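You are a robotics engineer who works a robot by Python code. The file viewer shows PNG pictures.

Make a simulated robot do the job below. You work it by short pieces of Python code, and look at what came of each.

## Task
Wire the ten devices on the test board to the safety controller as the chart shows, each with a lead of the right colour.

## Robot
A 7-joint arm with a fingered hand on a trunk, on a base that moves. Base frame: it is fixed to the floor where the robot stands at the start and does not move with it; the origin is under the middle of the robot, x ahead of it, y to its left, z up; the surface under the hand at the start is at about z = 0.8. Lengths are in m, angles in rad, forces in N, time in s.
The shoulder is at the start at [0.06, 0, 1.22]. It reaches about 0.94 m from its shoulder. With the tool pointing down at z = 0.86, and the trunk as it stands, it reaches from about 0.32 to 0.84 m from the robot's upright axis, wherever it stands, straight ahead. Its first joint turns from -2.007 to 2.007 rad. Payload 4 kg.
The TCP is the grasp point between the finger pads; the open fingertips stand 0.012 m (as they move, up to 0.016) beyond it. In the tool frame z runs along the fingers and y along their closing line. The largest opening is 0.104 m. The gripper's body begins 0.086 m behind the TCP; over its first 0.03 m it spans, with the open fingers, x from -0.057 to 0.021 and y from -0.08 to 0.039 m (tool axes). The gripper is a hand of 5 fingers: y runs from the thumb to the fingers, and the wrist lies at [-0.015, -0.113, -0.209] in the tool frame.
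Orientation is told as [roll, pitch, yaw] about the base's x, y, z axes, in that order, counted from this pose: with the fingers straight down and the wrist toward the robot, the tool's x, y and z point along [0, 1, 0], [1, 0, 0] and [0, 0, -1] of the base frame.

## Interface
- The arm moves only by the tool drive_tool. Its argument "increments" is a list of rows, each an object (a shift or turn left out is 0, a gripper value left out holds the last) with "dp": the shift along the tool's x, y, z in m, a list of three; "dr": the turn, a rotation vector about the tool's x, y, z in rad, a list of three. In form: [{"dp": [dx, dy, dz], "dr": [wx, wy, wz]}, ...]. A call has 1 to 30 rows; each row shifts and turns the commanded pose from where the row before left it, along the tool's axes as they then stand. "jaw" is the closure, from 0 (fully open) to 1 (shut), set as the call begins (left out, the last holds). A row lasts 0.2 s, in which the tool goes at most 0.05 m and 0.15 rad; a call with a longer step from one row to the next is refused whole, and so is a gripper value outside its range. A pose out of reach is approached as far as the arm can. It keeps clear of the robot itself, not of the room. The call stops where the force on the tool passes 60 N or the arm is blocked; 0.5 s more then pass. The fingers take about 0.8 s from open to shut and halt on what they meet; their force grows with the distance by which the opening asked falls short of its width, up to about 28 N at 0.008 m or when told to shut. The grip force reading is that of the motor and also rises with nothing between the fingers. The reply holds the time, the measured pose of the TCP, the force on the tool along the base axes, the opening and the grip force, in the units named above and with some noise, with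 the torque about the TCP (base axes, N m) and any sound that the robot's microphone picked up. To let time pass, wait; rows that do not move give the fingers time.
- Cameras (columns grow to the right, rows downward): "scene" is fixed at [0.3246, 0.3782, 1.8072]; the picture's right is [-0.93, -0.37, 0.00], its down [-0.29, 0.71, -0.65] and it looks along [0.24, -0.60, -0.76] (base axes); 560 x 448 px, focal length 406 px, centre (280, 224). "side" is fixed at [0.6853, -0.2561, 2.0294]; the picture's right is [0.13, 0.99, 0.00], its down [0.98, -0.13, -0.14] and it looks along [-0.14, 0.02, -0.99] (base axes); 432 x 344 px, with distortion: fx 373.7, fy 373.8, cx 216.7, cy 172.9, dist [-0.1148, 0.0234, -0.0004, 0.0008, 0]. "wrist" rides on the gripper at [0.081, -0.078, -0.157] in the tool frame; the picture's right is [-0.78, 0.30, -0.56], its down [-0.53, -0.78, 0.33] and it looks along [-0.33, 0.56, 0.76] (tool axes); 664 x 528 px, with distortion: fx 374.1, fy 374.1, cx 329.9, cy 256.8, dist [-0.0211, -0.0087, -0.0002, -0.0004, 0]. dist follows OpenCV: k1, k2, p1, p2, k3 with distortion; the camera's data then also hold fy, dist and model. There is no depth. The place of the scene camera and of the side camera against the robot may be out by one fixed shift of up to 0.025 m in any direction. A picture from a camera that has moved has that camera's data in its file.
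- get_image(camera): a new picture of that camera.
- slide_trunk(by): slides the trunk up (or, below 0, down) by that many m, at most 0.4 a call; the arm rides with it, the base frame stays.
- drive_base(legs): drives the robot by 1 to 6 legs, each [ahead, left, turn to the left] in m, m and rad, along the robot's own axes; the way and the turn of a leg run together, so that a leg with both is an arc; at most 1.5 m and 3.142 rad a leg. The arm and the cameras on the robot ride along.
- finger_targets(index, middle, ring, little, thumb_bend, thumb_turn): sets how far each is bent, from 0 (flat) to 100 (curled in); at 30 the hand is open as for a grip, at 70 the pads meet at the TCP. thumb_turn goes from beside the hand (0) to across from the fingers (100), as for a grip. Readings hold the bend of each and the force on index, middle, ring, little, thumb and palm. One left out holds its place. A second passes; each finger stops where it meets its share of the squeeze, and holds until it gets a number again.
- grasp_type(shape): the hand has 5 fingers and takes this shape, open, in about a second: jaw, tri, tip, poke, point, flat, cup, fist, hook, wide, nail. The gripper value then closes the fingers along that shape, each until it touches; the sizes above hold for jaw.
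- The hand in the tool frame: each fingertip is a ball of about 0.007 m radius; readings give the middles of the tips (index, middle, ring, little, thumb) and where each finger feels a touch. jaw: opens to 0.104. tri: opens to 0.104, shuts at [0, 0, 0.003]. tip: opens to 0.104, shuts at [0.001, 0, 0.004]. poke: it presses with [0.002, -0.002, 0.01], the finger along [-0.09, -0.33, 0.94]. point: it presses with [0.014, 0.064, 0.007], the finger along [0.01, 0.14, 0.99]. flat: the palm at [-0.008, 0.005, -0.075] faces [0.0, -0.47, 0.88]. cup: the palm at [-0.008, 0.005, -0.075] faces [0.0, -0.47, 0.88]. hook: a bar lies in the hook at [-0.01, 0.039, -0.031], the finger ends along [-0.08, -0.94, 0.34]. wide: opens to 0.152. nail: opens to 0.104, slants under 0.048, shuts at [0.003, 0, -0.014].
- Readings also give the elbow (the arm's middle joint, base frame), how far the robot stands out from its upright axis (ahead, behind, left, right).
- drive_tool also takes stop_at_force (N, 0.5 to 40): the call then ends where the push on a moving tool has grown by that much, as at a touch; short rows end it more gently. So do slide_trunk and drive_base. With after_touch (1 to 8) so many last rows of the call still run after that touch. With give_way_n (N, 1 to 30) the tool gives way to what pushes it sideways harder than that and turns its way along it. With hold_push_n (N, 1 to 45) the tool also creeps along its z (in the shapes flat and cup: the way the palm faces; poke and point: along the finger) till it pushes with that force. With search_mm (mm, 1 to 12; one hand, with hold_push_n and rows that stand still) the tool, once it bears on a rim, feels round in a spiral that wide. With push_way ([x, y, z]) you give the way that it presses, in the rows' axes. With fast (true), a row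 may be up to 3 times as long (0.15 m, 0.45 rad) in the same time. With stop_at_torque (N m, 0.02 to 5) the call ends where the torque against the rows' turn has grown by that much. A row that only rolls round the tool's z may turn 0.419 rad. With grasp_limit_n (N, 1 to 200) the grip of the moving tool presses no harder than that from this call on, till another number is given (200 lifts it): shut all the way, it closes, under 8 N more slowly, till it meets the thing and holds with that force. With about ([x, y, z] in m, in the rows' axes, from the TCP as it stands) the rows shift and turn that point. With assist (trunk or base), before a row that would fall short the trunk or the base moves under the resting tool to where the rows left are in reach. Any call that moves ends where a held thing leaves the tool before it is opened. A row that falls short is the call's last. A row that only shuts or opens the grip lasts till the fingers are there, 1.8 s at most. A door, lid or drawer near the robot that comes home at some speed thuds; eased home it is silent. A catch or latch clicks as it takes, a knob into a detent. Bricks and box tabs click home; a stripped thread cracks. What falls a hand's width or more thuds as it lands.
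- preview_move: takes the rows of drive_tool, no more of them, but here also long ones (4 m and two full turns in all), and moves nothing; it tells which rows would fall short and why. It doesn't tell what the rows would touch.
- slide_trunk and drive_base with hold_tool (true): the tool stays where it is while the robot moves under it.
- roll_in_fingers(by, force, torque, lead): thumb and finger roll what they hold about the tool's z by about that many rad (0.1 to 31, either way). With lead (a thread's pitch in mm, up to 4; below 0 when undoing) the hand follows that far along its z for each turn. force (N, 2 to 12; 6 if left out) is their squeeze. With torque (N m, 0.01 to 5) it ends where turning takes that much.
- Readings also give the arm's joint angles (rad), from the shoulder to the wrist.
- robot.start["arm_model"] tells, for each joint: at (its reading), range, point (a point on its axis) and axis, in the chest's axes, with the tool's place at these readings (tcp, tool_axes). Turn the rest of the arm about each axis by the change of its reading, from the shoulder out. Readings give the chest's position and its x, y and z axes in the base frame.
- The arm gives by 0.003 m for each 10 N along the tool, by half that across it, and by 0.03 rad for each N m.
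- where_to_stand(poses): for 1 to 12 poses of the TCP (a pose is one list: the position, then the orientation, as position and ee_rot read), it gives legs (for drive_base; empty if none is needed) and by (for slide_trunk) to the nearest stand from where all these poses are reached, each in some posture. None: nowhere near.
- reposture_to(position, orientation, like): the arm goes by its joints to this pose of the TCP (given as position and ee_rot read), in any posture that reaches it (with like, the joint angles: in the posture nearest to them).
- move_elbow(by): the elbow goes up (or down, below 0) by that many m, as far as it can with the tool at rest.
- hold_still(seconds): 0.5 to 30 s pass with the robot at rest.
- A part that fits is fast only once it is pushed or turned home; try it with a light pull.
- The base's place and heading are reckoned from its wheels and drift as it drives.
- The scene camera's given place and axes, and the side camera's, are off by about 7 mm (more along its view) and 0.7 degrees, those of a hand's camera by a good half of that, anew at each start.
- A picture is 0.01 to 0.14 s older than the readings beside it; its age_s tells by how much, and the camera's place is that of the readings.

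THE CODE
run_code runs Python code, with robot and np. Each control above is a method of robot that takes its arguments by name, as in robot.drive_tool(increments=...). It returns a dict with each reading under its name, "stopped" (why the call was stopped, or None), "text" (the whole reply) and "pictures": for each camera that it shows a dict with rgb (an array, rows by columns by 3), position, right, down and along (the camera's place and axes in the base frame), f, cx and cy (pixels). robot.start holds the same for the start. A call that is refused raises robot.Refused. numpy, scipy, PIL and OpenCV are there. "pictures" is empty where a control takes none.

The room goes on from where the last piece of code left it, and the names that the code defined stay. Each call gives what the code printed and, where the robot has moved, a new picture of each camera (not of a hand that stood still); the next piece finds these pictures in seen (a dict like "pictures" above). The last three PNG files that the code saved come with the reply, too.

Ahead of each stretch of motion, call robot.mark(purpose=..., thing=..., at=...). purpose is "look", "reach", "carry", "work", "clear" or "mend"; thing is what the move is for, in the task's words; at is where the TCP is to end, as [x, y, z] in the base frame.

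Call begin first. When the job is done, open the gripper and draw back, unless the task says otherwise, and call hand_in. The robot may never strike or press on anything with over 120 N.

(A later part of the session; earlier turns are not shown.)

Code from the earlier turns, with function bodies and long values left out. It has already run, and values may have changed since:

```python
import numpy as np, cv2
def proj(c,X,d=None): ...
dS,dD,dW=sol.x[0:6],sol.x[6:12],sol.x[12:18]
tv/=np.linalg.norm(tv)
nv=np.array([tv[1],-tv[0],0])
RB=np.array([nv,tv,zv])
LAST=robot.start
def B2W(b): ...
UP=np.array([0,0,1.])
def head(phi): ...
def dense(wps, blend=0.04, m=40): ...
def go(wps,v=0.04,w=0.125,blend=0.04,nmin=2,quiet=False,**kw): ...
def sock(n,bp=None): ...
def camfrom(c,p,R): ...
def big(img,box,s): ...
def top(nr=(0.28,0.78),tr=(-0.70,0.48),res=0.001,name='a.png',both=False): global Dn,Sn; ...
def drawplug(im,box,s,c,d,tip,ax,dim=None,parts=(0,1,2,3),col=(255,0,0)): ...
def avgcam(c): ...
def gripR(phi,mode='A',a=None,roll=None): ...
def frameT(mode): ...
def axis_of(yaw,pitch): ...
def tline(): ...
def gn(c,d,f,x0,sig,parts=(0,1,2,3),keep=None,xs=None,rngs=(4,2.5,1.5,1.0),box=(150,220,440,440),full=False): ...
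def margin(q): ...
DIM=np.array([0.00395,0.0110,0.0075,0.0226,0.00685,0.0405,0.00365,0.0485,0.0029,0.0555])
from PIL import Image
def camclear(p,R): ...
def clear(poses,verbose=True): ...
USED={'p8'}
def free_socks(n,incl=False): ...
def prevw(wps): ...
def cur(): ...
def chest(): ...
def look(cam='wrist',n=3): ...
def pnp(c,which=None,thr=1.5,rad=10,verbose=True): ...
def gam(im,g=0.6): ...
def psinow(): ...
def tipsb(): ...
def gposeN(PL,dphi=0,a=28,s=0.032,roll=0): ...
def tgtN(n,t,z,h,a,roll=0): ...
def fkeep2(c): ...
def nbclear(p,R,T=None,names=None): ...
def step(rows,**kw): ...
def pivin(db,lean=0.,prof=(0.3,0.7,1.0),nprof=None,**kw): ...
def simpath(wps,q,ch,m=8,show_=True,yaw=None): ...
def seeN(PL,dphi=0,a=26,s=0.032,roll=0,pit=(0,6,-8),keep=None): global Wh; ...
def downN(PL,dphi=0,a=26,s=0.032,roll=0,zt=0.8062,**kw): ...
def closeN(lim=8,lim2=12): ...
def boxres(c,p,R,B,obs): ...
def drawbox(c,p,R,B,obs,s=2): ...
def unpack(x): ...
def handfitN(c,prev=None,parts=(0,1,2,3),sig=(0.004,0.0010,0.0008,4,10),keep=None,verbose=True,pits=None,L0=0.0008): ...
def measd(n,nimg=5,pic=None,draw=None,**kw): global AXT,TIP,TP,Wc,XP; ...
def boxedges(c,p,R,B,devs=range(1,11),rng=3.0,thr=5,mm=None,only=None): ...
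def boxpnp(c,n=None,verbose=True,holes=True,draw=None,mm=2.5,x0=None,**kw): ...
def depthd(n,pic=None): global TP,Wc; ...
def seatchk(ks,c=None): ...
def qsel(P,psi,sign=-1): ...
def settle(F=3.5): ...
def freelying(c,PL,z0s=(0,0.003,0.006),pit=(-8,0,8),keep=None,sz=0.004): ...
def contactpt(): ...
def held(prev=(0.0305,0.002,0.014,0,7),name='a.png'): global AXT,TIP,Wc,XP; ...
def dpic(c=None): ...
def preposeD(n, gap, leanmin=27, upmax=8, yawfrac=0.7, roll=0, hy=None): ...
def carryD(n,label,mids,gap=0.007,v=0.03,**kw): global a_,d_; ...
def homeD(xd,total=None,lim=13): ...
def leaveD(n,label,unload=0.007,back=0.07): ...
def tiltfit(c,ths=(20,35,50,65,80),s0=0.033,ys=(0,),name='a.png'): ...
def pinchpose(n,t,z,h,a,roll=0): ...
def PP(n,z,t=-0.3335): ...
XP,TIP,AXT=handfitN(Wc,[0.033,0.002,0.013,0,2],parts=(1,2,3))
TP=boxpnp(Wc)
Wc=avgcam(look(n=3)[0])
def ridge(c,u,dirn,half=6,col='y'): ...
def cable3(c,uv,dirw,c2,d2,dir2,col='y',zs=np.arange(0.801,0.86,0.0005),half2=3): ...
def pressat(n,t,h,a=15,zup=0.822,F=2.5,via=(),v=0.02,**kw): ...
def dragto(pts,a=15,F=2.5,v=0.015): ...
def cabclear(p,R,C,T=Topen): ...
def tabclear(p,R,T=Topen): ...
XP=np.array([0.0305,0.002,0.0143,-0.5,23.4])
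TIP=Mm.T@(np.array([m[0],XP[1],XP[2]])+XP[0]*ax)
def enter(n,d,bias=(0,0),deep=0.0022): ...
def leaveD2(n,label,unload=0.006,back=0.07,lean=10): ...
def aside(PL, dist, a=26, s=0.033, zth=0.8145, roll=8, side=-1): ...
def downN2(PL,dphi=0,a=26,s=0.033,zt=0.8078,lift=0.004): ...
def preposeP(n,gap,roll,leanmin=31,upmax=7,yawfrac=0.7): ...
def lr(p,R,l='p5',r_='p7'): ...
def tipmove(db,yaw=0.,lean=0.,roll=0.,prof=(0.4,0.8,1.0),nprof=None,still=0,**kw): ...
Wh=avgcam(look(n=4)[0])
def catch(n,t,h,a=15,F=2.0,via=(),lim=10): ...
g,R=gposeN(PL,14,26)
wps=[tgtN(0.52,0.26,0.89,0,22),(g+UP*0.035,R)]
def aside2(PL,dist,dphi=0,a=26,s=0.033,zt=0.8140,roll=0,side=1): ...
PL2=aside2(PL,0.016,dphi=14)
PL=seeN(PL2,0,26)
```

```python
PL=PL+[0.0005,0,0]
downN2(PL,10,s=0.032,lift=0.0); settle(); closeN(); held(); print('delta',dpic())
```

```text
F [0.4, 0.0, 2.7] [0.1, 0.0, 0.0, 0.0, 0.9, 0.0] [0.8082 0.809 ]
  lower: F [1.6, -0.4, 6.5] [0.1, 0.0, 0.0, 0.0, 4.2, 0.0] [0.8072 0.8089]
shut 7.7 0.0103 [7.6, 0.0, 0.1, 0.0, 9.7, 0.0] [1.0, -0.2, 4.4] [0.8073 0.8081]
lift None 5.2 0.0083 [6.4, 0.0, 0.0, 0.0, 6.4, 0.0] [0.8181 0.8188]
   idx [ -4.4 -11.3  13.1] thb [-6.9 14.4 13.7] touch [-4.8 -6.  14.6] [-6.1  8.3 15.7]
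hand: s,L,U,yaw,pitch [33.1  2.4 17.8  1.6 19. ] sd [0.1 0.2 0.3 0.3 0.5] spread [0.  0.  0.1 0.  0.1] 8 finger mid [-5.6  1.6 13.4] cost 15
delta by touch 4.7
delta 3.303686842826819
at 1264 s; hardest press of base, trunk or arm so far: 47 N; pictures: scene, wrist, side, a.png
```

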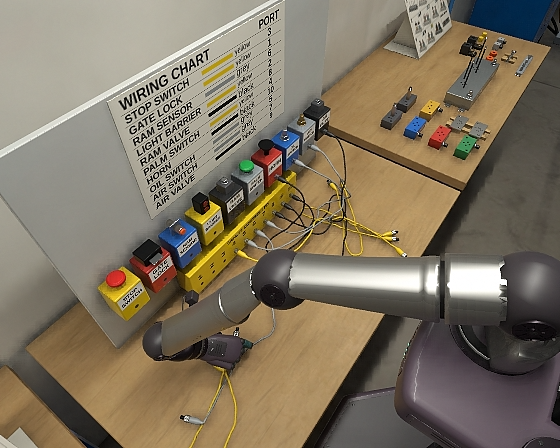

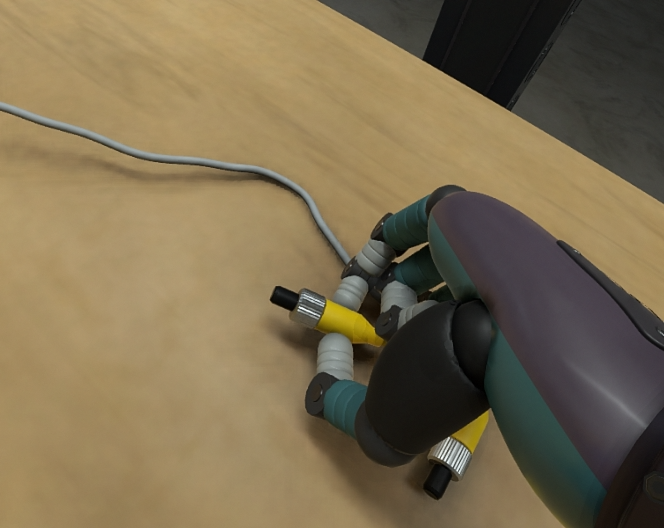

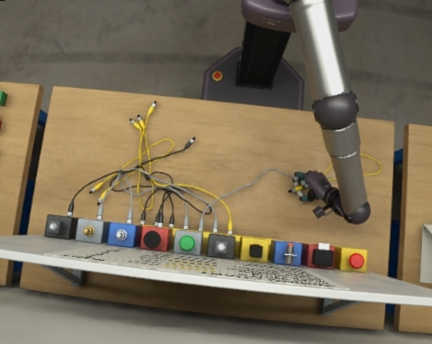

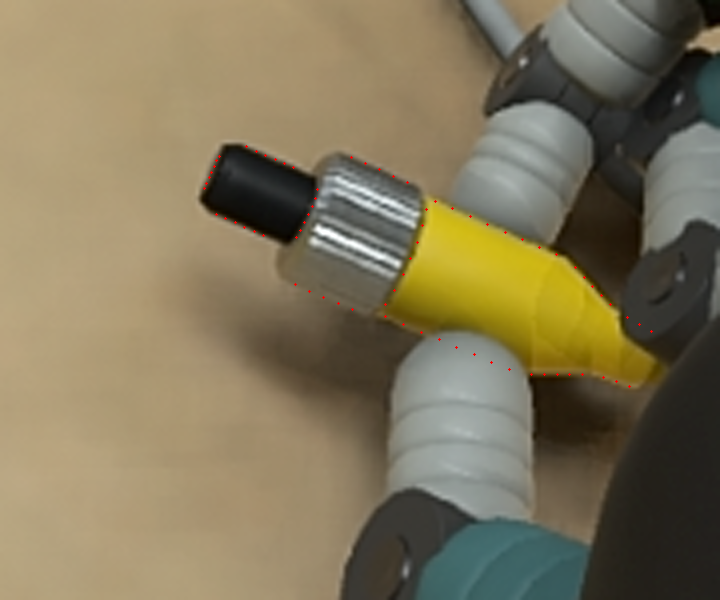

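```python
wps=[pinchpose(0.555,0.10,0.835,-72,26),pinchpose(0.50,0.03,0.832,-76,26),pinchpose(0.487,-0.015,0.8125,-78,26)]
q=simpath(wps,np.array(LAST['joint angles']),chest()[0])
robot.mark(purpose='carry',thing='yellow lead to port 3',at=[float(x) for x in wps[-1][0]])
r=go(wps,v=0.03,blend=0.015); tline(); held(XP); print('delta',dpic())
```

```text
0 [0.555 0.096 0.821] [-0.23  1.7   0.34  0.86  2.44 -1.42  0.57] margin 0.42 step 0.05 E [0.46 0.1  1.28] W [0.63 0.23 1.  ] arm/board 0.056 hand 0.024 chest 0.249
1 [0.499 0.026 0.818] [-0.09  1.6   0.29  1.19  2.41 -1.22  0.66] margin 0.43 step 0.05 E [0.47 0.05 1.31] W [0.58 0.16 1.  ] arm/board 0.071 hand 0.035 chest 0.253
2 [ 0.486 -0.019  0.799] [-0.01  1.62  0.24  1.21  2.39 -1.16  0.65] margin 0.45 step 0.01 E [0.47 0.03 1.3 ] W [0.58 0.11 0.98] arm/board 0.112 hand 0.016 chest 0.252
rows 9 err mm [0.  0.8 1.1] deg 0.25
TCP(board) [ 0.4863 -0.0184  0.7996] {'t': 1266.1, 'stopped': None, 'ft_force': [0.4, 0.4, 0.0], 'finger_gap': 0.0083, 'grip_force': 6.0, 'joint angles': [-0.021, 1.639, 0.243, 1.194, 2.395, -1.154, 0.651]}
   idx [ -4.4 -11.3  13.1] thb [-6.9 14.4 13.7] touch [-4.9 -5.3 13.9] [-5.3  8.4 15. ]
hand: s,L,U,yaw,pitch [33.   2.5 17.9  1.7 18.2] sd [0.1 0.2 0.3 0.2 0.5] spread [0. 0. 0. 0. 0.] 10 finger mid [-5.6  1.6 13.4] cost 15
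delta by touch 2.8
delta 3.2339225060720813
at 1266 s; hardest press of base, trunk or arm so far: 47 N; pictures: scene, wrist, side, a.png
```

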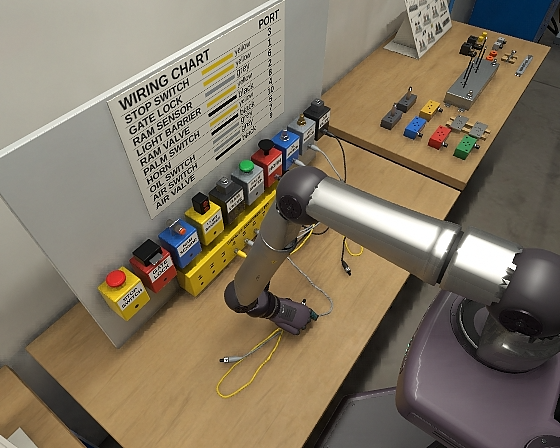

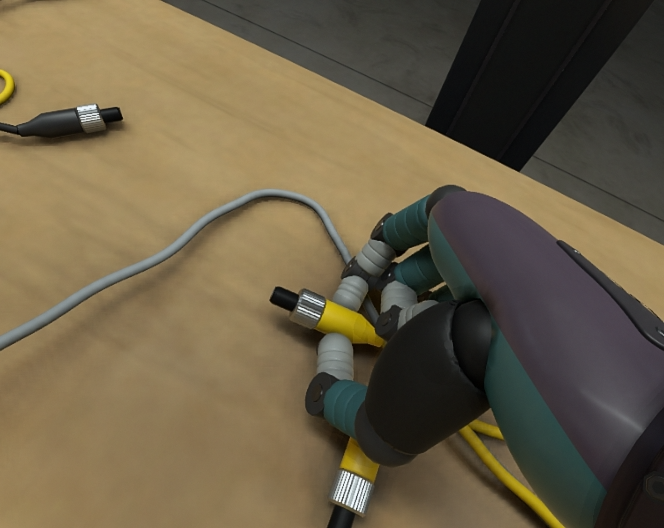

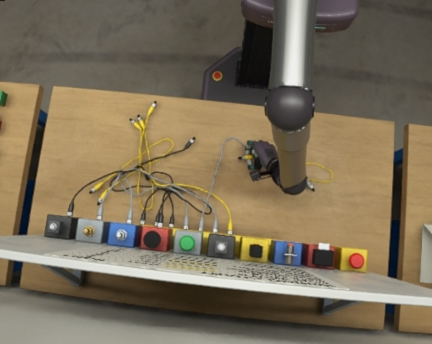

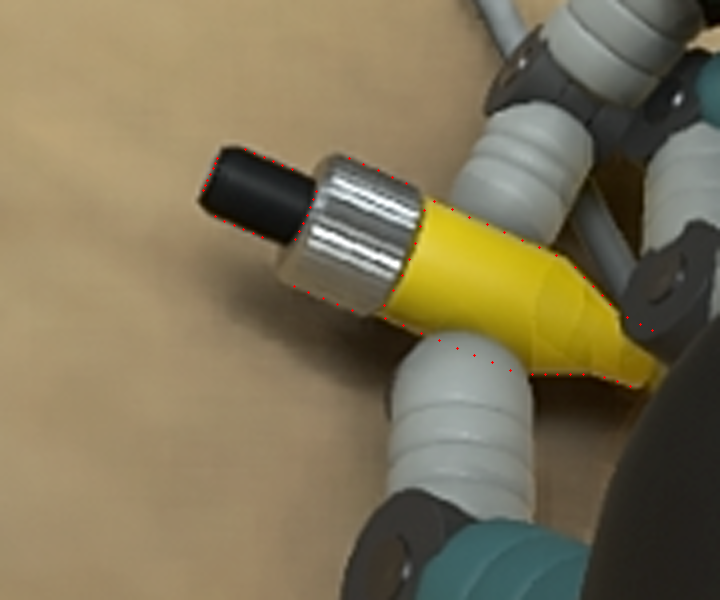

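```python
pp,Rp=preposeP('p3',0.008,-15,leanmin=28,upmax=13)
wps=[pinchpose(0.50,-0.015,0.88,-62,27),pinchpose(0.58,-0.02,0.895,-25,28),(pp+UP*0.03-nv*0.02,Rp),(pp+UP*0.008-nv*0.004,Rp),(pp,Rp)]
D=dense([cur()]+wps,0.02,m=6); print(min(clear([w_],False) for w_ in D[4:]),min(nbclear(*w_) for w_ in D),camclear(pp,Rp),np.degrees(RB@Rp@AXT)[1:])
q=simpath(wps,np.array(LAST['joint angles']),chest()[0])
robot.mark(purpose='carry',thing='yellow lead to port 3',at=[float(x) for x in pp])
if min(nbclear(*w_) for w_ in D)[0]>1 and margin(q)>0.25:
    r=go(wps,v=0.03,blend=0.02); tline(); d_,a_=measd('p3'); print('delta',dpic(),nbclear(*TP))
```

```text
0.0257723681564397 (2.7, 'index') 0.019772368156439697 [ 3.7239 12.0378]
0 [ 0.501 -0.019  0.866] [-0.08  1.44  0.21  1.44  2.26 -1.11  0.6 ] margin 0.48 step 0.03 E [0.47 0.05 1.38] W [0.55 0.13 1.05] arm/board 0.123 hand 0.025 chest 0.245
1 [ 0.583 -0.023  0.881] [-0.19  1.37  0.07  1.54  1.84 -0.9   0.44] margin 0.65 step 0.06 E [0.46 0.09 1.4 ] W [0.53 0.13 1.06] arm/board 0.147 hand 0.084 chest 0.237
2 [ 0.683 -0.013  0.852] [-0.29  1.59 -0.03  1.19  1.67 -0.97  0.13] margin 1.03 step 0.04 E [0.46 0.12 1.32] W [0.58 0.14 0.99] arm/board 0.119 hand 0.046 chest 0.237
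3 [ 0.699 -0.013  0.83 ] [-0.27  1.67 -0.03  1.06  1.69 -0.98  0.07] margin 1.02 step 0.02 E [0.46 0.11 1.29] W [0.59 0.14 0.97] arm/board 0.103 hand 0.030 chest 0.242
4 [ 0.703 -0.013  0.822] [-0.27  1.7  -0.02  1.01  1.69 -0.99  0.05] margin 0.98 step 0.01 E [0.45 0.11 1.28] W [0.6  0.14 0.96] arm/board 0.099 hand 0.026 chest 0.246
rows 15 err mm [-0.4 -0.1 -2.1] deg 0.35
TCP(board) [ 0.703  -0.013   0.8198] {'t': 1269.8, 'stopped': None, 'ft_force': [-0.2, 0.4, -0.2], 'finger_gap': 0.0089, 'grip_force': 5.5, 'joint angles': [-0.257, 1.682, -0.005, 1.033, 1.677, -0.993, 0.052]}
   idx [ -3.9 -10.7  13. ] thb [-5.5 15.6 14.2] touch [-4.7 -6.8 14.2] [-5.6  6.6 15.4]
hand: s,L,U,yaw,pitch [33.1  0.7 16.1  1.1 22.3] sd [0.1 0.2 0.4 0.3 0.5] spread [0.3 0.3 0.9 0.  0.6] 2 finger mid [-4.7  2.4 13.6] cost 21
pnp ['p2', 'p3'] shift mm [-1.  -0.1  0.3] mrad [-0.4 -0.2  0.9] max res 0.2
socket - tip [7.8 2.7 1.2] yaw/pitch [ 4.2 15.8] hand yaw -1.0 lean 26.6 cam 0.019
delta 4.956654162971475 (1.6, 'index')
at 1270 s; hardest press of base, trunk or arm so far: 47 N; pictures: scene, wrist, side, a.png
```

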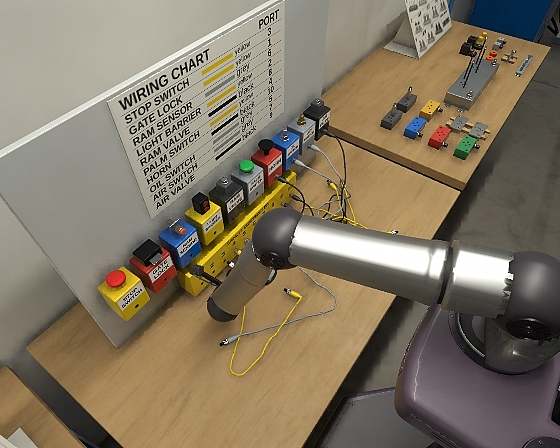

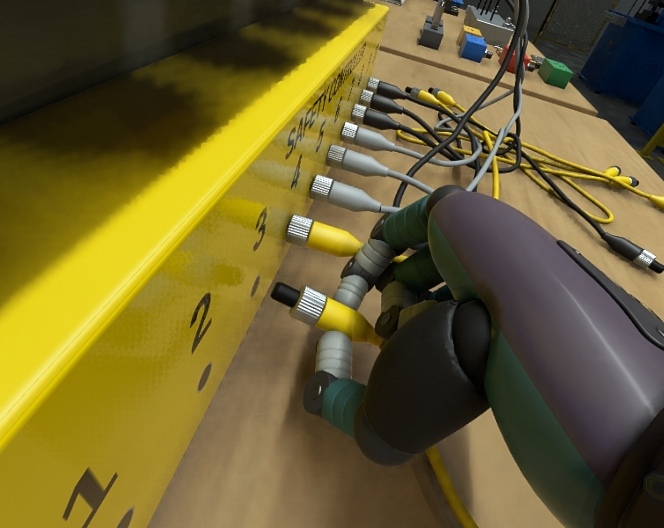

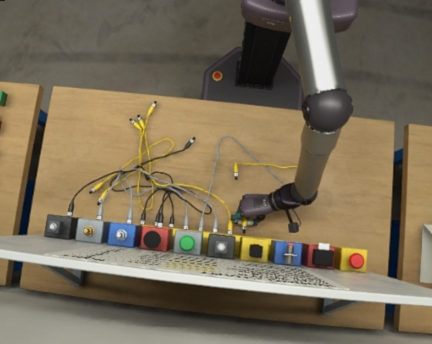

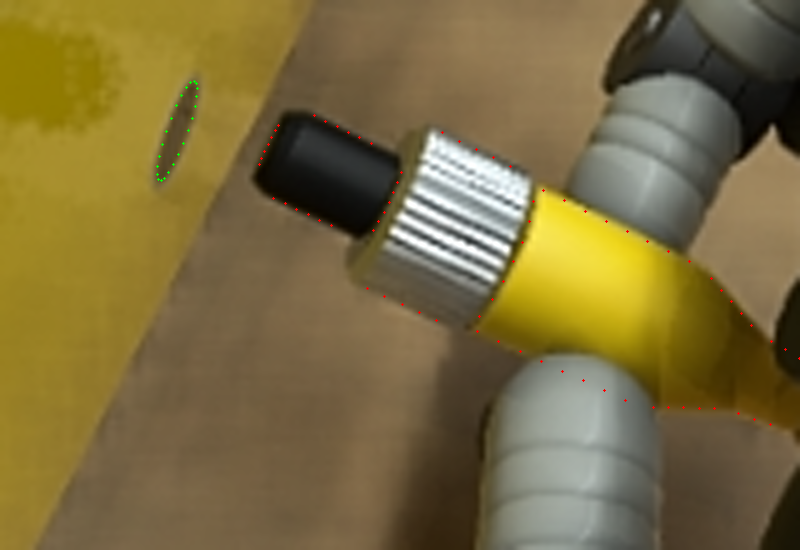

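```python
robot.mark(purpose='work',thing='yellow lead plug into port 3',at=[float(x) for x in pp+nv*0.018])
tipmove([0.0045,0.0016,0.0004],yaw=-2,roll=-1.5)
d_,a_=measd('p3',nimg=6); print(nbclear(*TP)); p,R=TP
for sg,L0 in ((0.0003,0.0003),(0.001,0.0008),(0.003,0.0008)):
    x,T_,A_=handfitN(Wc,XP,sig=(0.004,sg,0.004,4,10),L0=L0); print('   ',(RB@(sock('p3')-(p+R@T_))*1e3).round(1))
```

```text
F [ 0.4  0.4 -0.1] grip 5.3 [5.6, 0.0, 0.0, 0.0, 5.9, 0.0] None HEARD None
   idx [ -3.9 -10.7  13. ] thb [-5.5 15.6 14.2] touch [-3.9 -6.9 15.5] [-6.3  7.9 15.2]
hand: s,L,U,yaw,pitch [33.2  0.7 16.   1.7 23. ] sd [0.1 0.2 0.5 0.3 0.6] spread [0.3 0.3 0.9 0.1 0.8] 3 finger mid [-4.7  2.4 13.6] cost 22
pnp ['p2', 'p3'] shift mm [-0.2 -1.4  0.7] mrad [ 0.  -0.2  1.6] max res 0.4
socket - tip [4.  0.2 0.8] yaw/pitch [ 3.3 16.4] hand yaw -3.2 lean 26.7 cam 0.011
(4.5, 'index')
hand: s,L,U,yaw,pitch [32.8  1.2 17.4  1.5 22. ] sd [0.1 0.2 0.3 0.3 0.5] spread [0.  0.  0.  0.  0.1] 4 finger mid [-4.7  2.4 13.6] cost 17
    [ 4.1 -0.4  0.2]
hand: s,L,U,yaw,pitch [32.8  1.1 17.4  1.5 21.9] sd [0.1 0.2 0.4 0.3 0.5] spread [0. 0. 0. 0. 0.] 1 finger mid [-4.7  2.4 13.6] cost 17
    [ 4.1 -0.3  0.3]
hand: s,L,U,yaw,pitch [33.   1.  16.8  1.5 22.3] sd [0.1 0.2 0.4 0.3 0.5] spread [0.1 0.1 0.5 0.  0.3] 2 finger mid [-4.7  2.4 13.6] cost 19
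    [ 4.  -0.1  0.5]
at 1271 s; hardest press of base, trunk or arm so far: 47 N; pictures: scene, wrist, side, a.png
```

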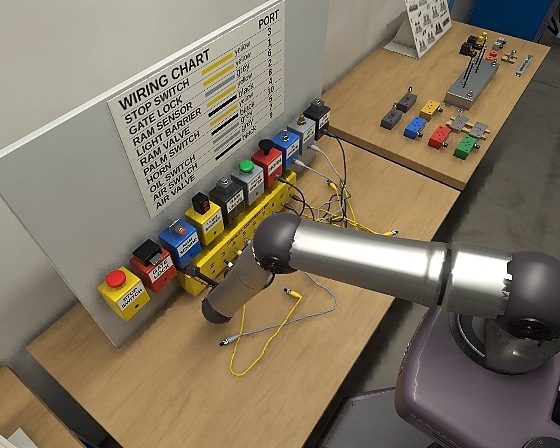

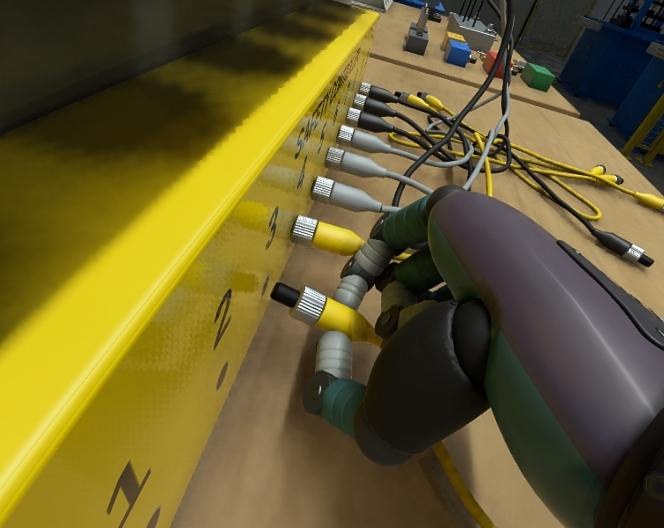

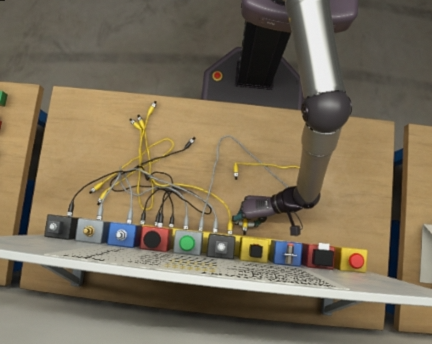

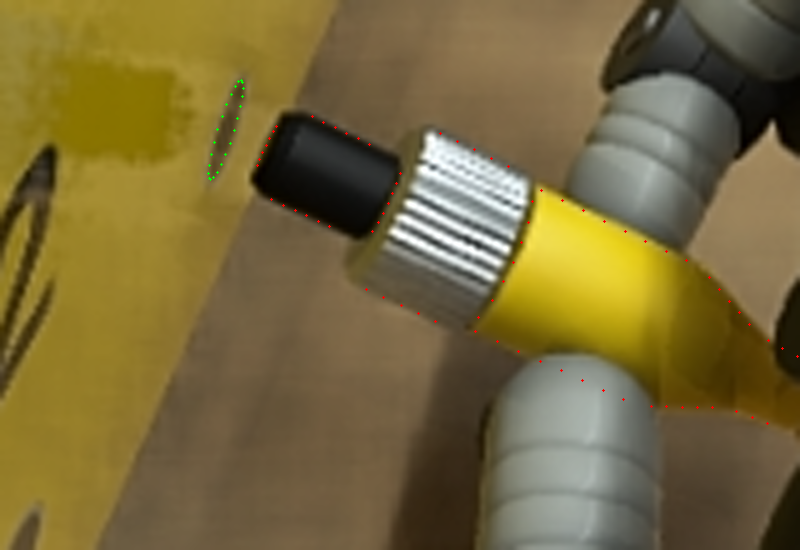

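```python
XP=np.array([0.0328,0.0012,0.0174,1.5,22])
xd,P_=enter('p3',np.array([0.0041,-0.0005,0.0002]),deep=0.0022); print(LAST['finger forces'],camclear(*TP))
Image.fromarray(big(gam(Wc['rgb']),(250,265,330,335),10)).save('b.png')
```

```text
adv [ 6.5 -0.6  0.5] F [-1.3 -0.6 -1.2] grip 5.1 None HEARD None
   idx [ -3.9 -10.7  13. ] thb [-5.5 15.6 14.2] touch [-4.4 -7.7 14.8] [-6.6  8.3 14.7]
pnp ['p2'] shift mm [-1.1 -0.9  0.3] mrad [ 0.2 -0.2  0.2] max res 0.1
   pinch-socket [-30.2  -2.  -12.7] | depth,yaw,pitch,t,z [ 1.3 11.7 28.2 -0.3 -0.1] cost 24
[5.8, 0.0, 0.0, 0.0, 6.1, 0.0] 0.005502385145712125
at 1272 s; hardest press of base, trunk or arm so far: 47 N; pictures: scene, wrist, side, a.png, b.png
```

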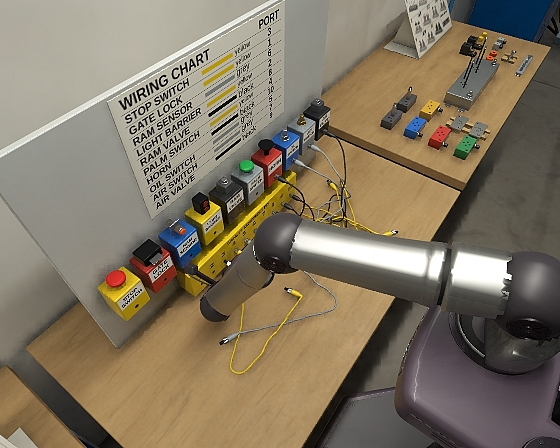

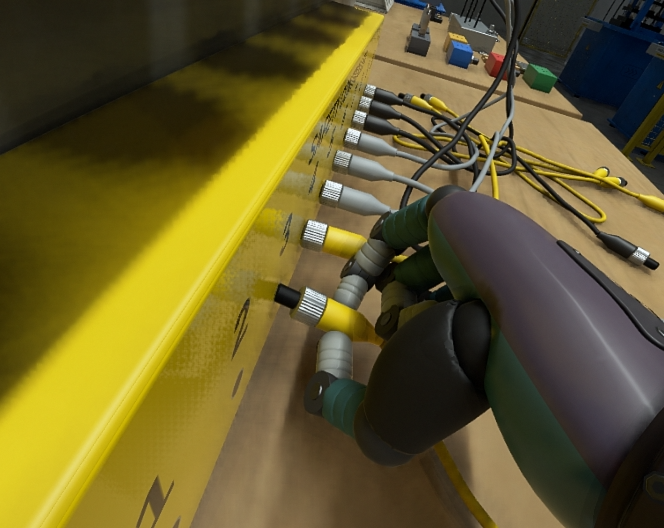

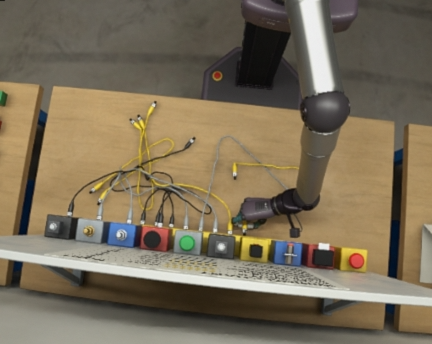

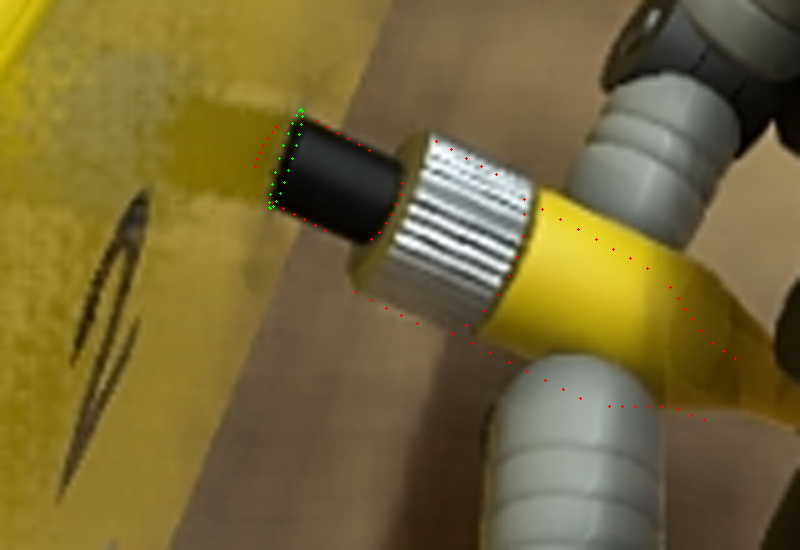

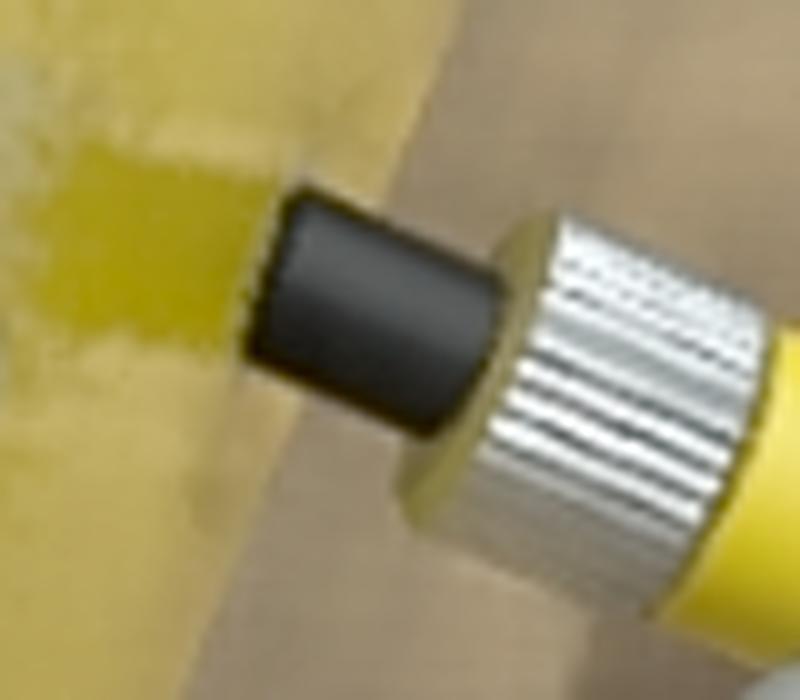

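```python
pivin([0.0052,0.0013,0.0082],lean=4,prof=(0.1,0.35,0.62,0.88,1.0),nprof=(0.2,0.35,0.52,0.77,1.0))
def depth2(n):
    # plug pose from the fit in the hand, checked against the socket
    global Wc,TP,XP,TIP,AXT
    Wc=c=avgcam(look(n=4)[0])
    p,R=boxpnp(c,n,holes=False) if n[0]=='d' else pnp(c,free_socks(n),rad=6,thr=1.0)[:2]
    TP=(p,R); cc=camfrom(c,p,R); Mm=np.array(frameT('A')); m=(np.array(c['tips'])[[0,4]]@Mm.T).mean(0)
    P_=RB@(p+R@(Mm.T@np.array([m[0],XP[1],XP[2]]))-sock(n)); yaw0,pit0=np.degrees(np.arctan(P_[1]/P_[0])),np.degrees(np.arctan(P_[2]/P_[0]))
    f=lambda x:(sock(n)+B2W([0,x[3],x[4]])+axis_of(x[1],x[2])*x[0],axis_of(x[1],x[2]),DIM)
    u0=proj(cc,sock(n),dW); e=proj(cc,sock(n)-0.01*nv,dW)-u0; e/=np.linalg.norm(e); k0=fkeep2(c); kp=lambda u:((u-u0)@e>3)&k0(u); out=[]
    dd0=XP[0]-np.linalg.norm(P_)
    for dd in dd0+np.array([-0.003,-0.0015,0,0.0015]):
        x,sd,cost,st=gn(cc,dW,f,np.array([dd0,yaw0,pit0,0,0]),[0.004,2,2,0.0006,0.0005],keep=kp,xs=[dd,yaw0,pit0,0,0],full=True,rngs=(2.5,1.5,1.0)); out.append((cost+3*(45-sum(v[1] for v in st.values())),x))
    cost,x=min(out,key=lambda o:o[0]); print('   axis at pinch-socket',(P_*1e3).round(1),'depth by s %.1f'%(dd0*1e3),'| depth,yaw,pitch,t,z',(x*[1e3,1,1,1e3,1e3]).round(1),'cost %.0f'%cost)
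    box=(220,260,380,370); im=big(c['rgb'],box,5); drawplug(im,box,5,cc,dW,*f(x)[:2]); Image.fromarray(im).save('a.png'); return x,P_
xd,P_=depth2('p3'); print(LAST['finger forces'])
```

```text
pinch adv [ 4.8  1.4 10. ] F [-5.2 -0.4 -1.1] grip 12.5 None HEARD None cam 0.013 (8.1, 'index')
   idx [ -4.  -10.4  13.9] thb [-6.6 12.  14.6] touch [-4.8 -6.  14.7] [-7.2  7.9 15.1]
pnp ['p2'] shift mm [-1.4 -0.5  0. ] mrad [ 0.1 -0.1  0.3] max res 0.1
   axis at pinch-socket [-26.5  -0.    0.3] depth by s 6.3 | depth,yaw,pitch,t,z [ 5.2 -1.3 -1.2 -0.1  0.1] cost 42
[11.0, 0.0, 0.1, 0.0, 10.4, 0.1]
at 1274 s; hardest press of base, trunk or arm so far: 47 N; pictures: scene, wrist, side, a.png
```

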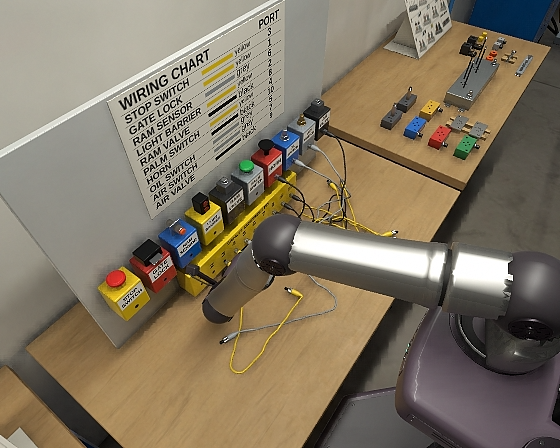

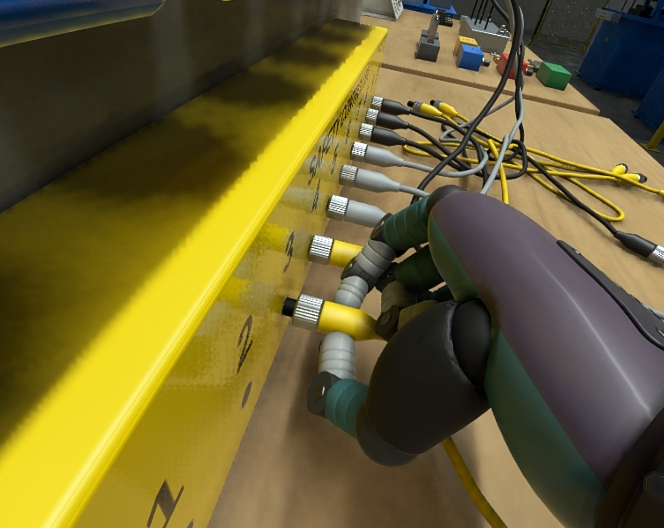

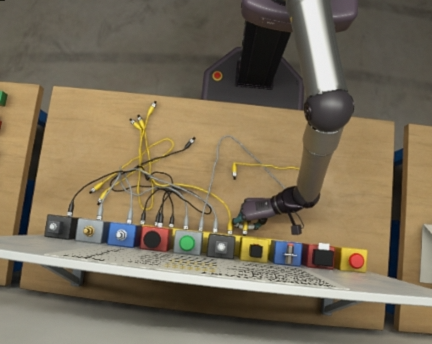

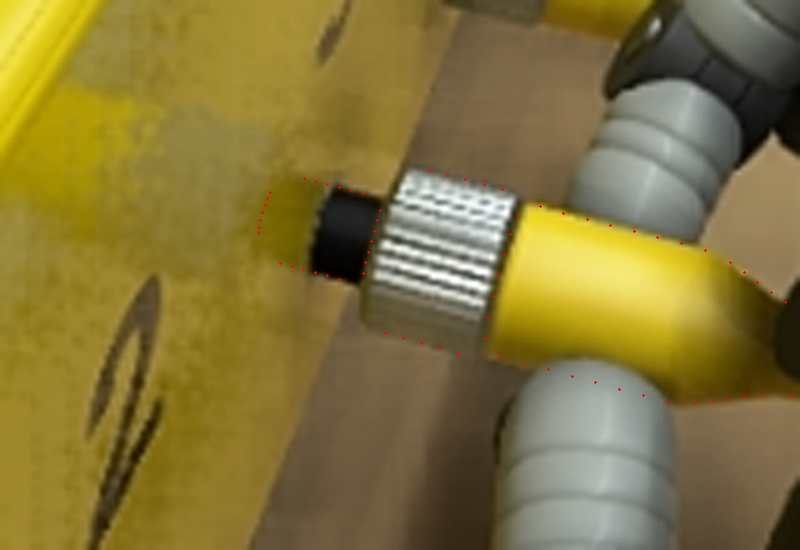

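```python
r=homeD(np.array([0.0052,-0.5,-0.5]),total=0.012)
def leaveP(n,label,F):
    USED.add(n); p,R=cur(); robot.mark(purpose='clear',thing=label,at=[float(x) for x in p+UP*0.06-nv*0.05])
    u=F*0.00055; r=step([[-u/2,0,0],[-u/2,0,0]])
    r=step([[0,0,0.0005],[-0.0005,0,0.002],[-0.0005,0,0.004],[0,0,0.006]],jaw=0.85); print(r['finger forces'])
    p,R=cur(); r=go([(p+UP*0.018-nv*0.010,R),(p+UP*0.045-nv*0.055+tv*0.015,R)],v=0.025,blend=0.012,jaw=0.80,grasp_limit_n=8); return r
if r.get('heard') and 'snap' in str(r.get('heard')):
    leaveP('p3','yellow lead plug in port 3',-(RB@np.array(r['ft_force']))[0]); seatchk(['p3','p4'])
    top((0.30,0.78),(-0.15,0.45),0.0006,'c.png',both=True)
```

```text
push 12.0 mm, t -0.2 z -0.2
adv [ 8.1  0.3 -2. ] F [-13.3  -1.6   0.3] grip 13.5 None HEARD snap
   idx [ -5.1 -10.2  12.9] thb [-8.1 12.5 13.7] touch [-3.9 -6.  14.6] [-9.1  7.1 14.4]
[13.0, 2.4, 0.1, 0.1, 12.1, 0.0]
adv [-2.6  0.1  0.7] F [-2.5 -1.6 -1.3] grip 13.2 None HEARD None
   idx [ -4.5 -10.2  14. ] thb [-7.2 12.6 14.3] touch [-4.2 -5.6 14.3] [-6.   8.1 15.1]
adv [-0.1  0.1 13.9] F [ 0.1  0.3 -2. ] grip 0.2 None HEARD None
[0.0, 0.0, 0.1, 0.0, 1.8, 0.1]
rows 5 err mm [ 0.6 -0.5 -1.2] deg 0.06
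TCP(board) [0.6702 0.0056 0.8865] {'t': 1279.1, 'stopped': None, 'ft_force': [-0.2, 0.8, -0.3], 'finger_gap': 0.0213, 'grip_force': 0.1, 'joint angles': [-0.347, 1.492, -0.026, 1.33, 1.658, -1.037, 0.253]}
pnp ['p1', 'p2', 'd4', 'd5', 'd6'] shift mm [-1.  -0.5  0.8] mrad [-0.  -2.9 -0.1] max res 0.5
p3 depth,yaw,pitch,t,z [10.7  0.  -1.2 -0.5  0.2] cost 0
p4 depth,yaw,pitch,t,z [10.3  3.3  3.2 -0.4  0.2] cost -0
at 1279 s; hardest press of base, trunk or arm so far: 47 N; pictures: scene, wrist, side, a.png, b.png, c.png
```

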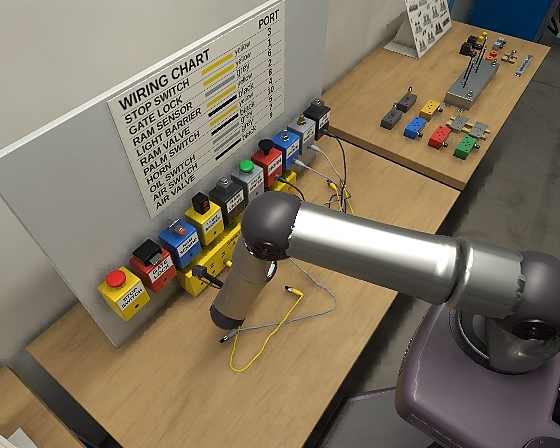

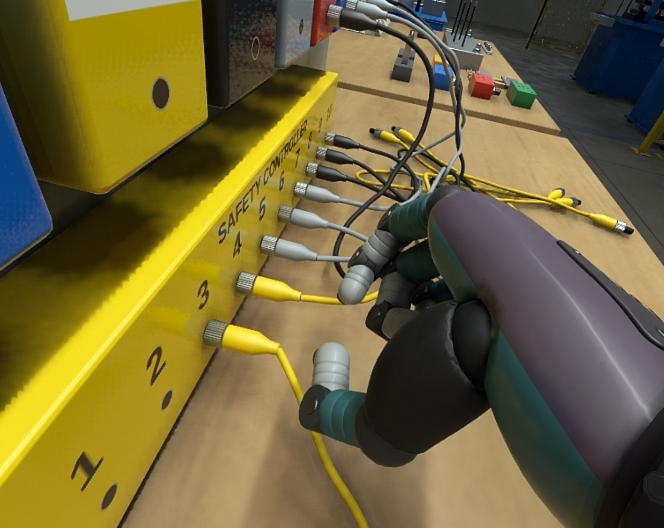

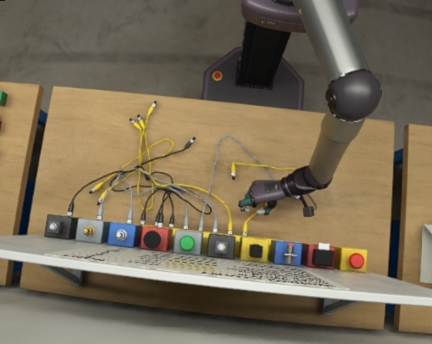

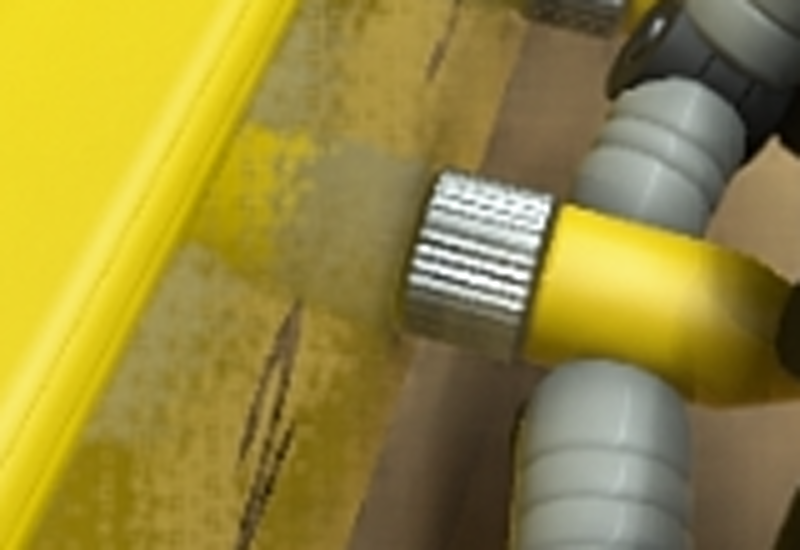

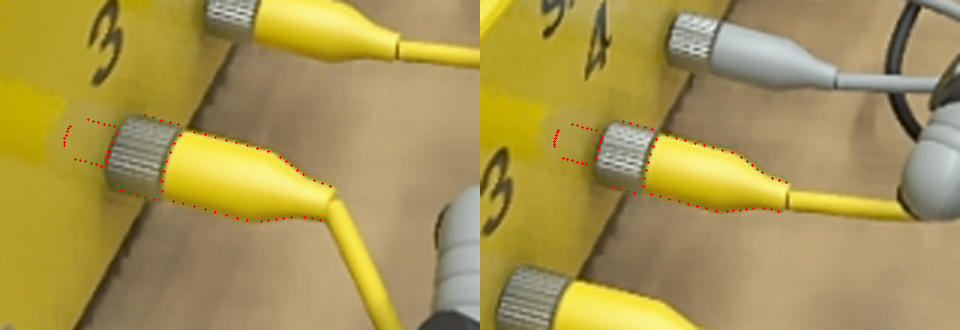

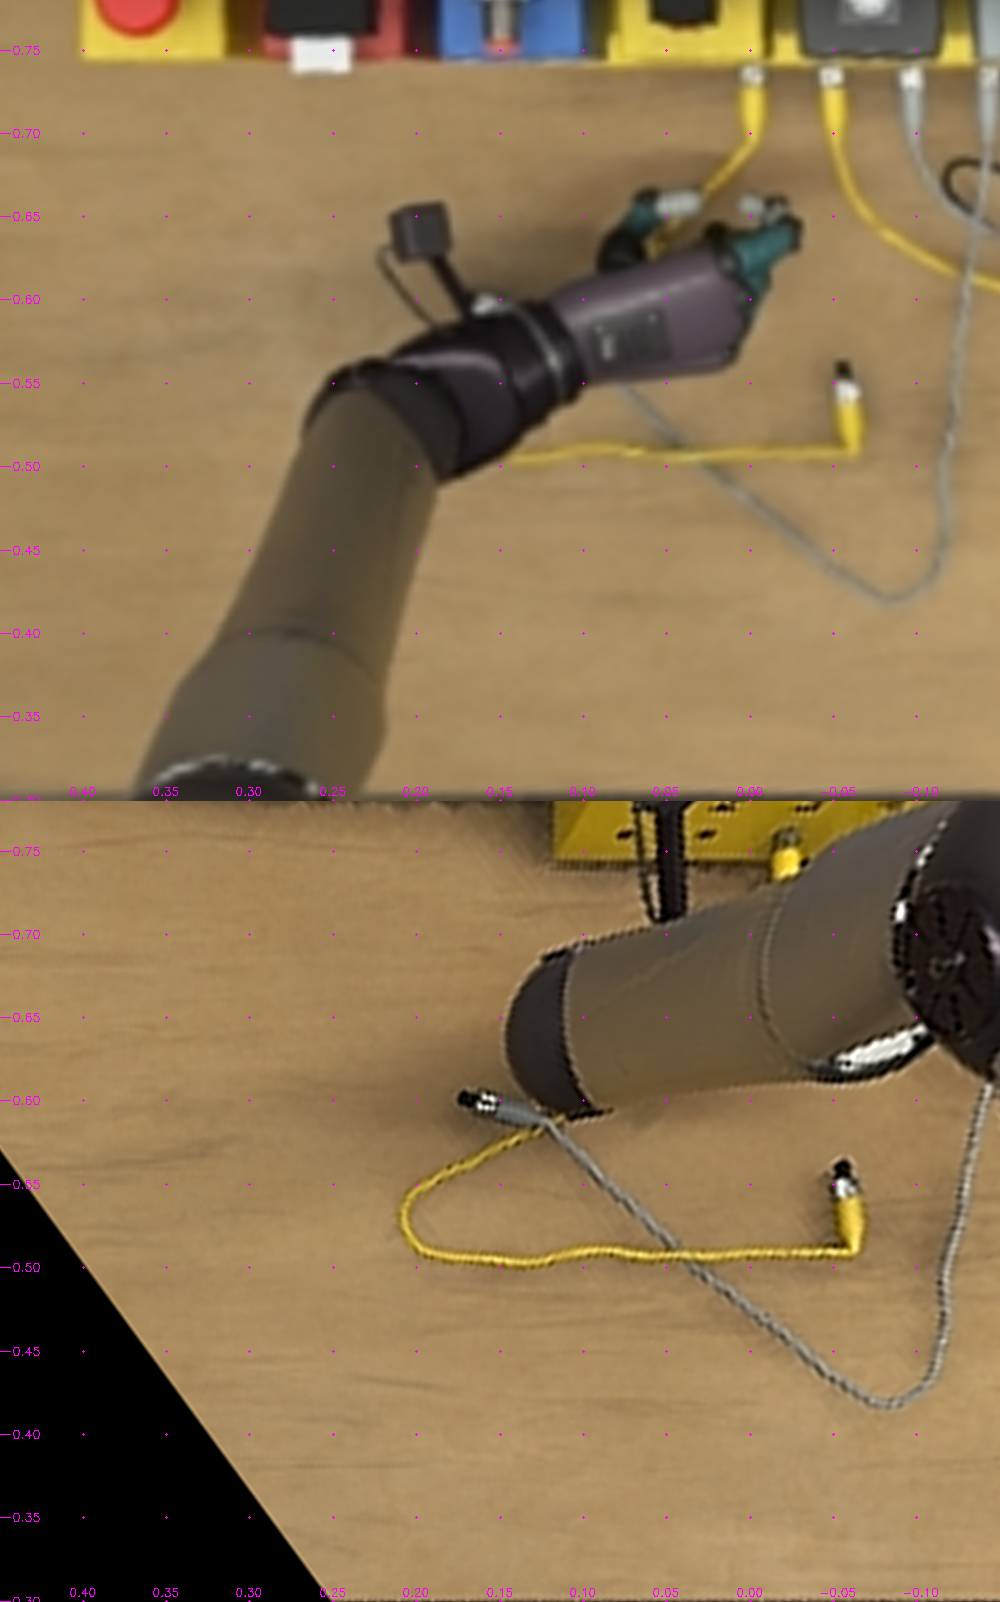

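```python
PL=np.array([0.5635,-0.056,8.]); g,R=gposeN(PL,0,26)
wps=[tgtN(0.58,-0.04,0.885,4,28,-5),(g+UP*0.034,R)]
q=simpath(wps+[(g,R)],np.array(LAST['joint angles']),chest()[0])
robot.mark(purpose='reach',thing='yellow lead from port 3, free plug',at=[float(x) for x in g])
r=go(wps,v=0.035,blend=0.02); PL=seeN(PL,0,26); print(PL,psinow())
```

```text
0 [ 0.585 -0.042  0.871] [-0.28  1.4  -0.12  1.74  1.22 -0.75  0.7 ] margin 0.91 step 0.08 E [0.45 0.12 1.39] W [0.47 0.08 1.04] arm/board 0.151 hand 0.061 chest 0.209
1 [ 0.536 -0.061  0.828] [-0.19  1.49 -0.12  1.81  0.88 -0.76  0.97] margin 0.84 step 0.04 E [0.46 0.09 1.35] W [0.42 0.04 1.01] arm/board 0.236 hand 0.045 chest 0.183
2 [ 0.536 -0.061  0.794] [-0.19  1.59 -0.11  1.72  0.88 -0.77  0.97] margin 0.85 step 0.01 E [0.46 0.09 1.32] W [0.42 0.04 0.98] arm/board 0.259 hand 0.011 chest 0.183
rows 7 err mm [-1.1  0.8 -1.1] deg 0.22
TCP(board) [ 0.5353 -0.06    0.827 ] {'t': 1280.9, 'stopped': None, 'ft_force': [0.3, -0.3, 0.1], 'finger_gap': 0.0213, 'grip_force': 0.0, 'joint angles': [-0.209, 1.478, -0.127, 1.826, 0.881, -0.754, 0.979]}
lying [ 5.6430e-01 -5.3300e-02  9.4327e+00  3.4698e+00  6.0000e-04] cost 14
shift [0.8 2.7 1.4]
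[ 0.5643 -0.0533  9.4327] -0.18000000000000016
at 1281 s; hardest press of base, trunk or arm so far: 47 N; pictures: scene, wrist, side, a.png
```

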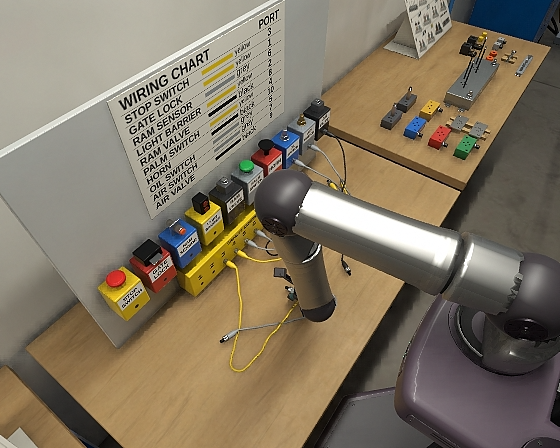

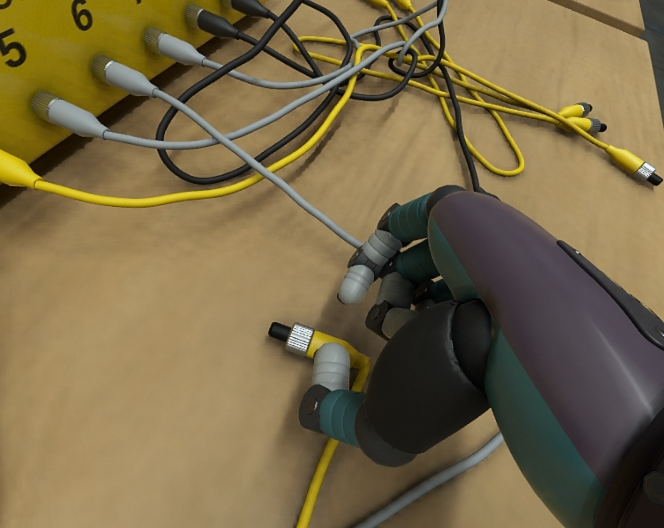

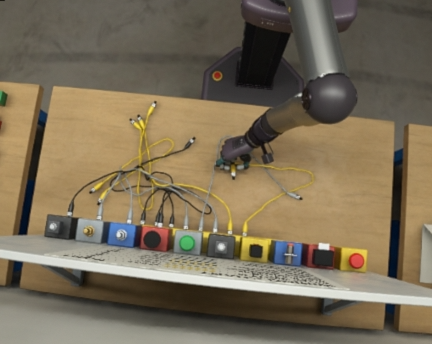

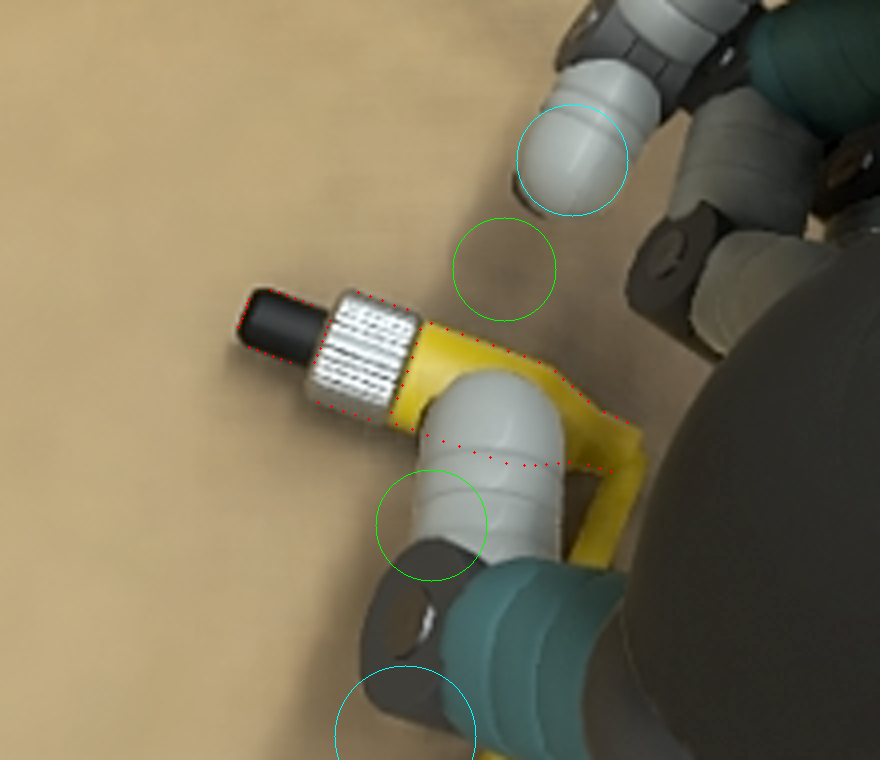

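```python
r=downN(PL,0,26,s=0.034,zt=0.8075); settle(); closeN(); held((0.033,0.002,0.014,0,7)); print('delta',dpic())
```

```text
rows 6 err mm [0.3 0.  2.3] deg 0.26
TCP(board) [ 0.5353 -0.0592  0.7958] {'t': 1282.7, 'stopped': None, 'ft_force': [0.0, -0.1, 0.2], 'finger_gap': 0.0213, 'grip_force': 0.1, 'joint angles': [-0.197, 1.573, -0.122, 1.745, 0.845, -0.775, 0.997]}
F [0.0, -0.1, 0.2] M [-0.01, -0.02, -0.03] [0.0, 0.1, 0.1, 0.1, 0.1, 0.1] touch [] tips [[0.534, -0.0775, 0.8092], [0.5276, -0.0405, 0.8105]]
  lower: F [0.2, 0.3, 2.0] [0.1, 0.1, 0.1, 0.1, 1.9, 0.0] [0.8069 0.8082]
  lower: F [-0.7, 0.4, 2.6] [0.4, 0.0, 0.0, 0.1, 3.2, 0.0] [0.8067 0.8082]
shut 8.1 0.0114 [7.6, 0.0, 0.0, 0.0, 7.1, 0.0] [0.6, -0.2, 3.0] [0.8073 0.8077]
lift None 5.2 0.009 [6.0, 0.0, 0.0, 0.0, 5.7, 0.0] [0.8154 0.8175]
   idx [ -4.2 -11.   12. ] thb [-5.5 14.1 14. ] touch [-4.4 -7.1 12.4] [-5.   7.6 12.5]
hand: s,L,U,yaw,pitch [32.   2.7 15.5 -0.1  4.5] sd [0.1 0.2 0.4 0.3 0.6] spread [0.  0.  0.1 0.1 0.1] 5 finger mid [-4.9  1.6 13. ] cost 16
delta by touch -1.5
delta 0.917615450064635
at 1286 s; hardest press of base, trunk or arm so far: 47 N; pictures: scene, wrist, side, a.png
```

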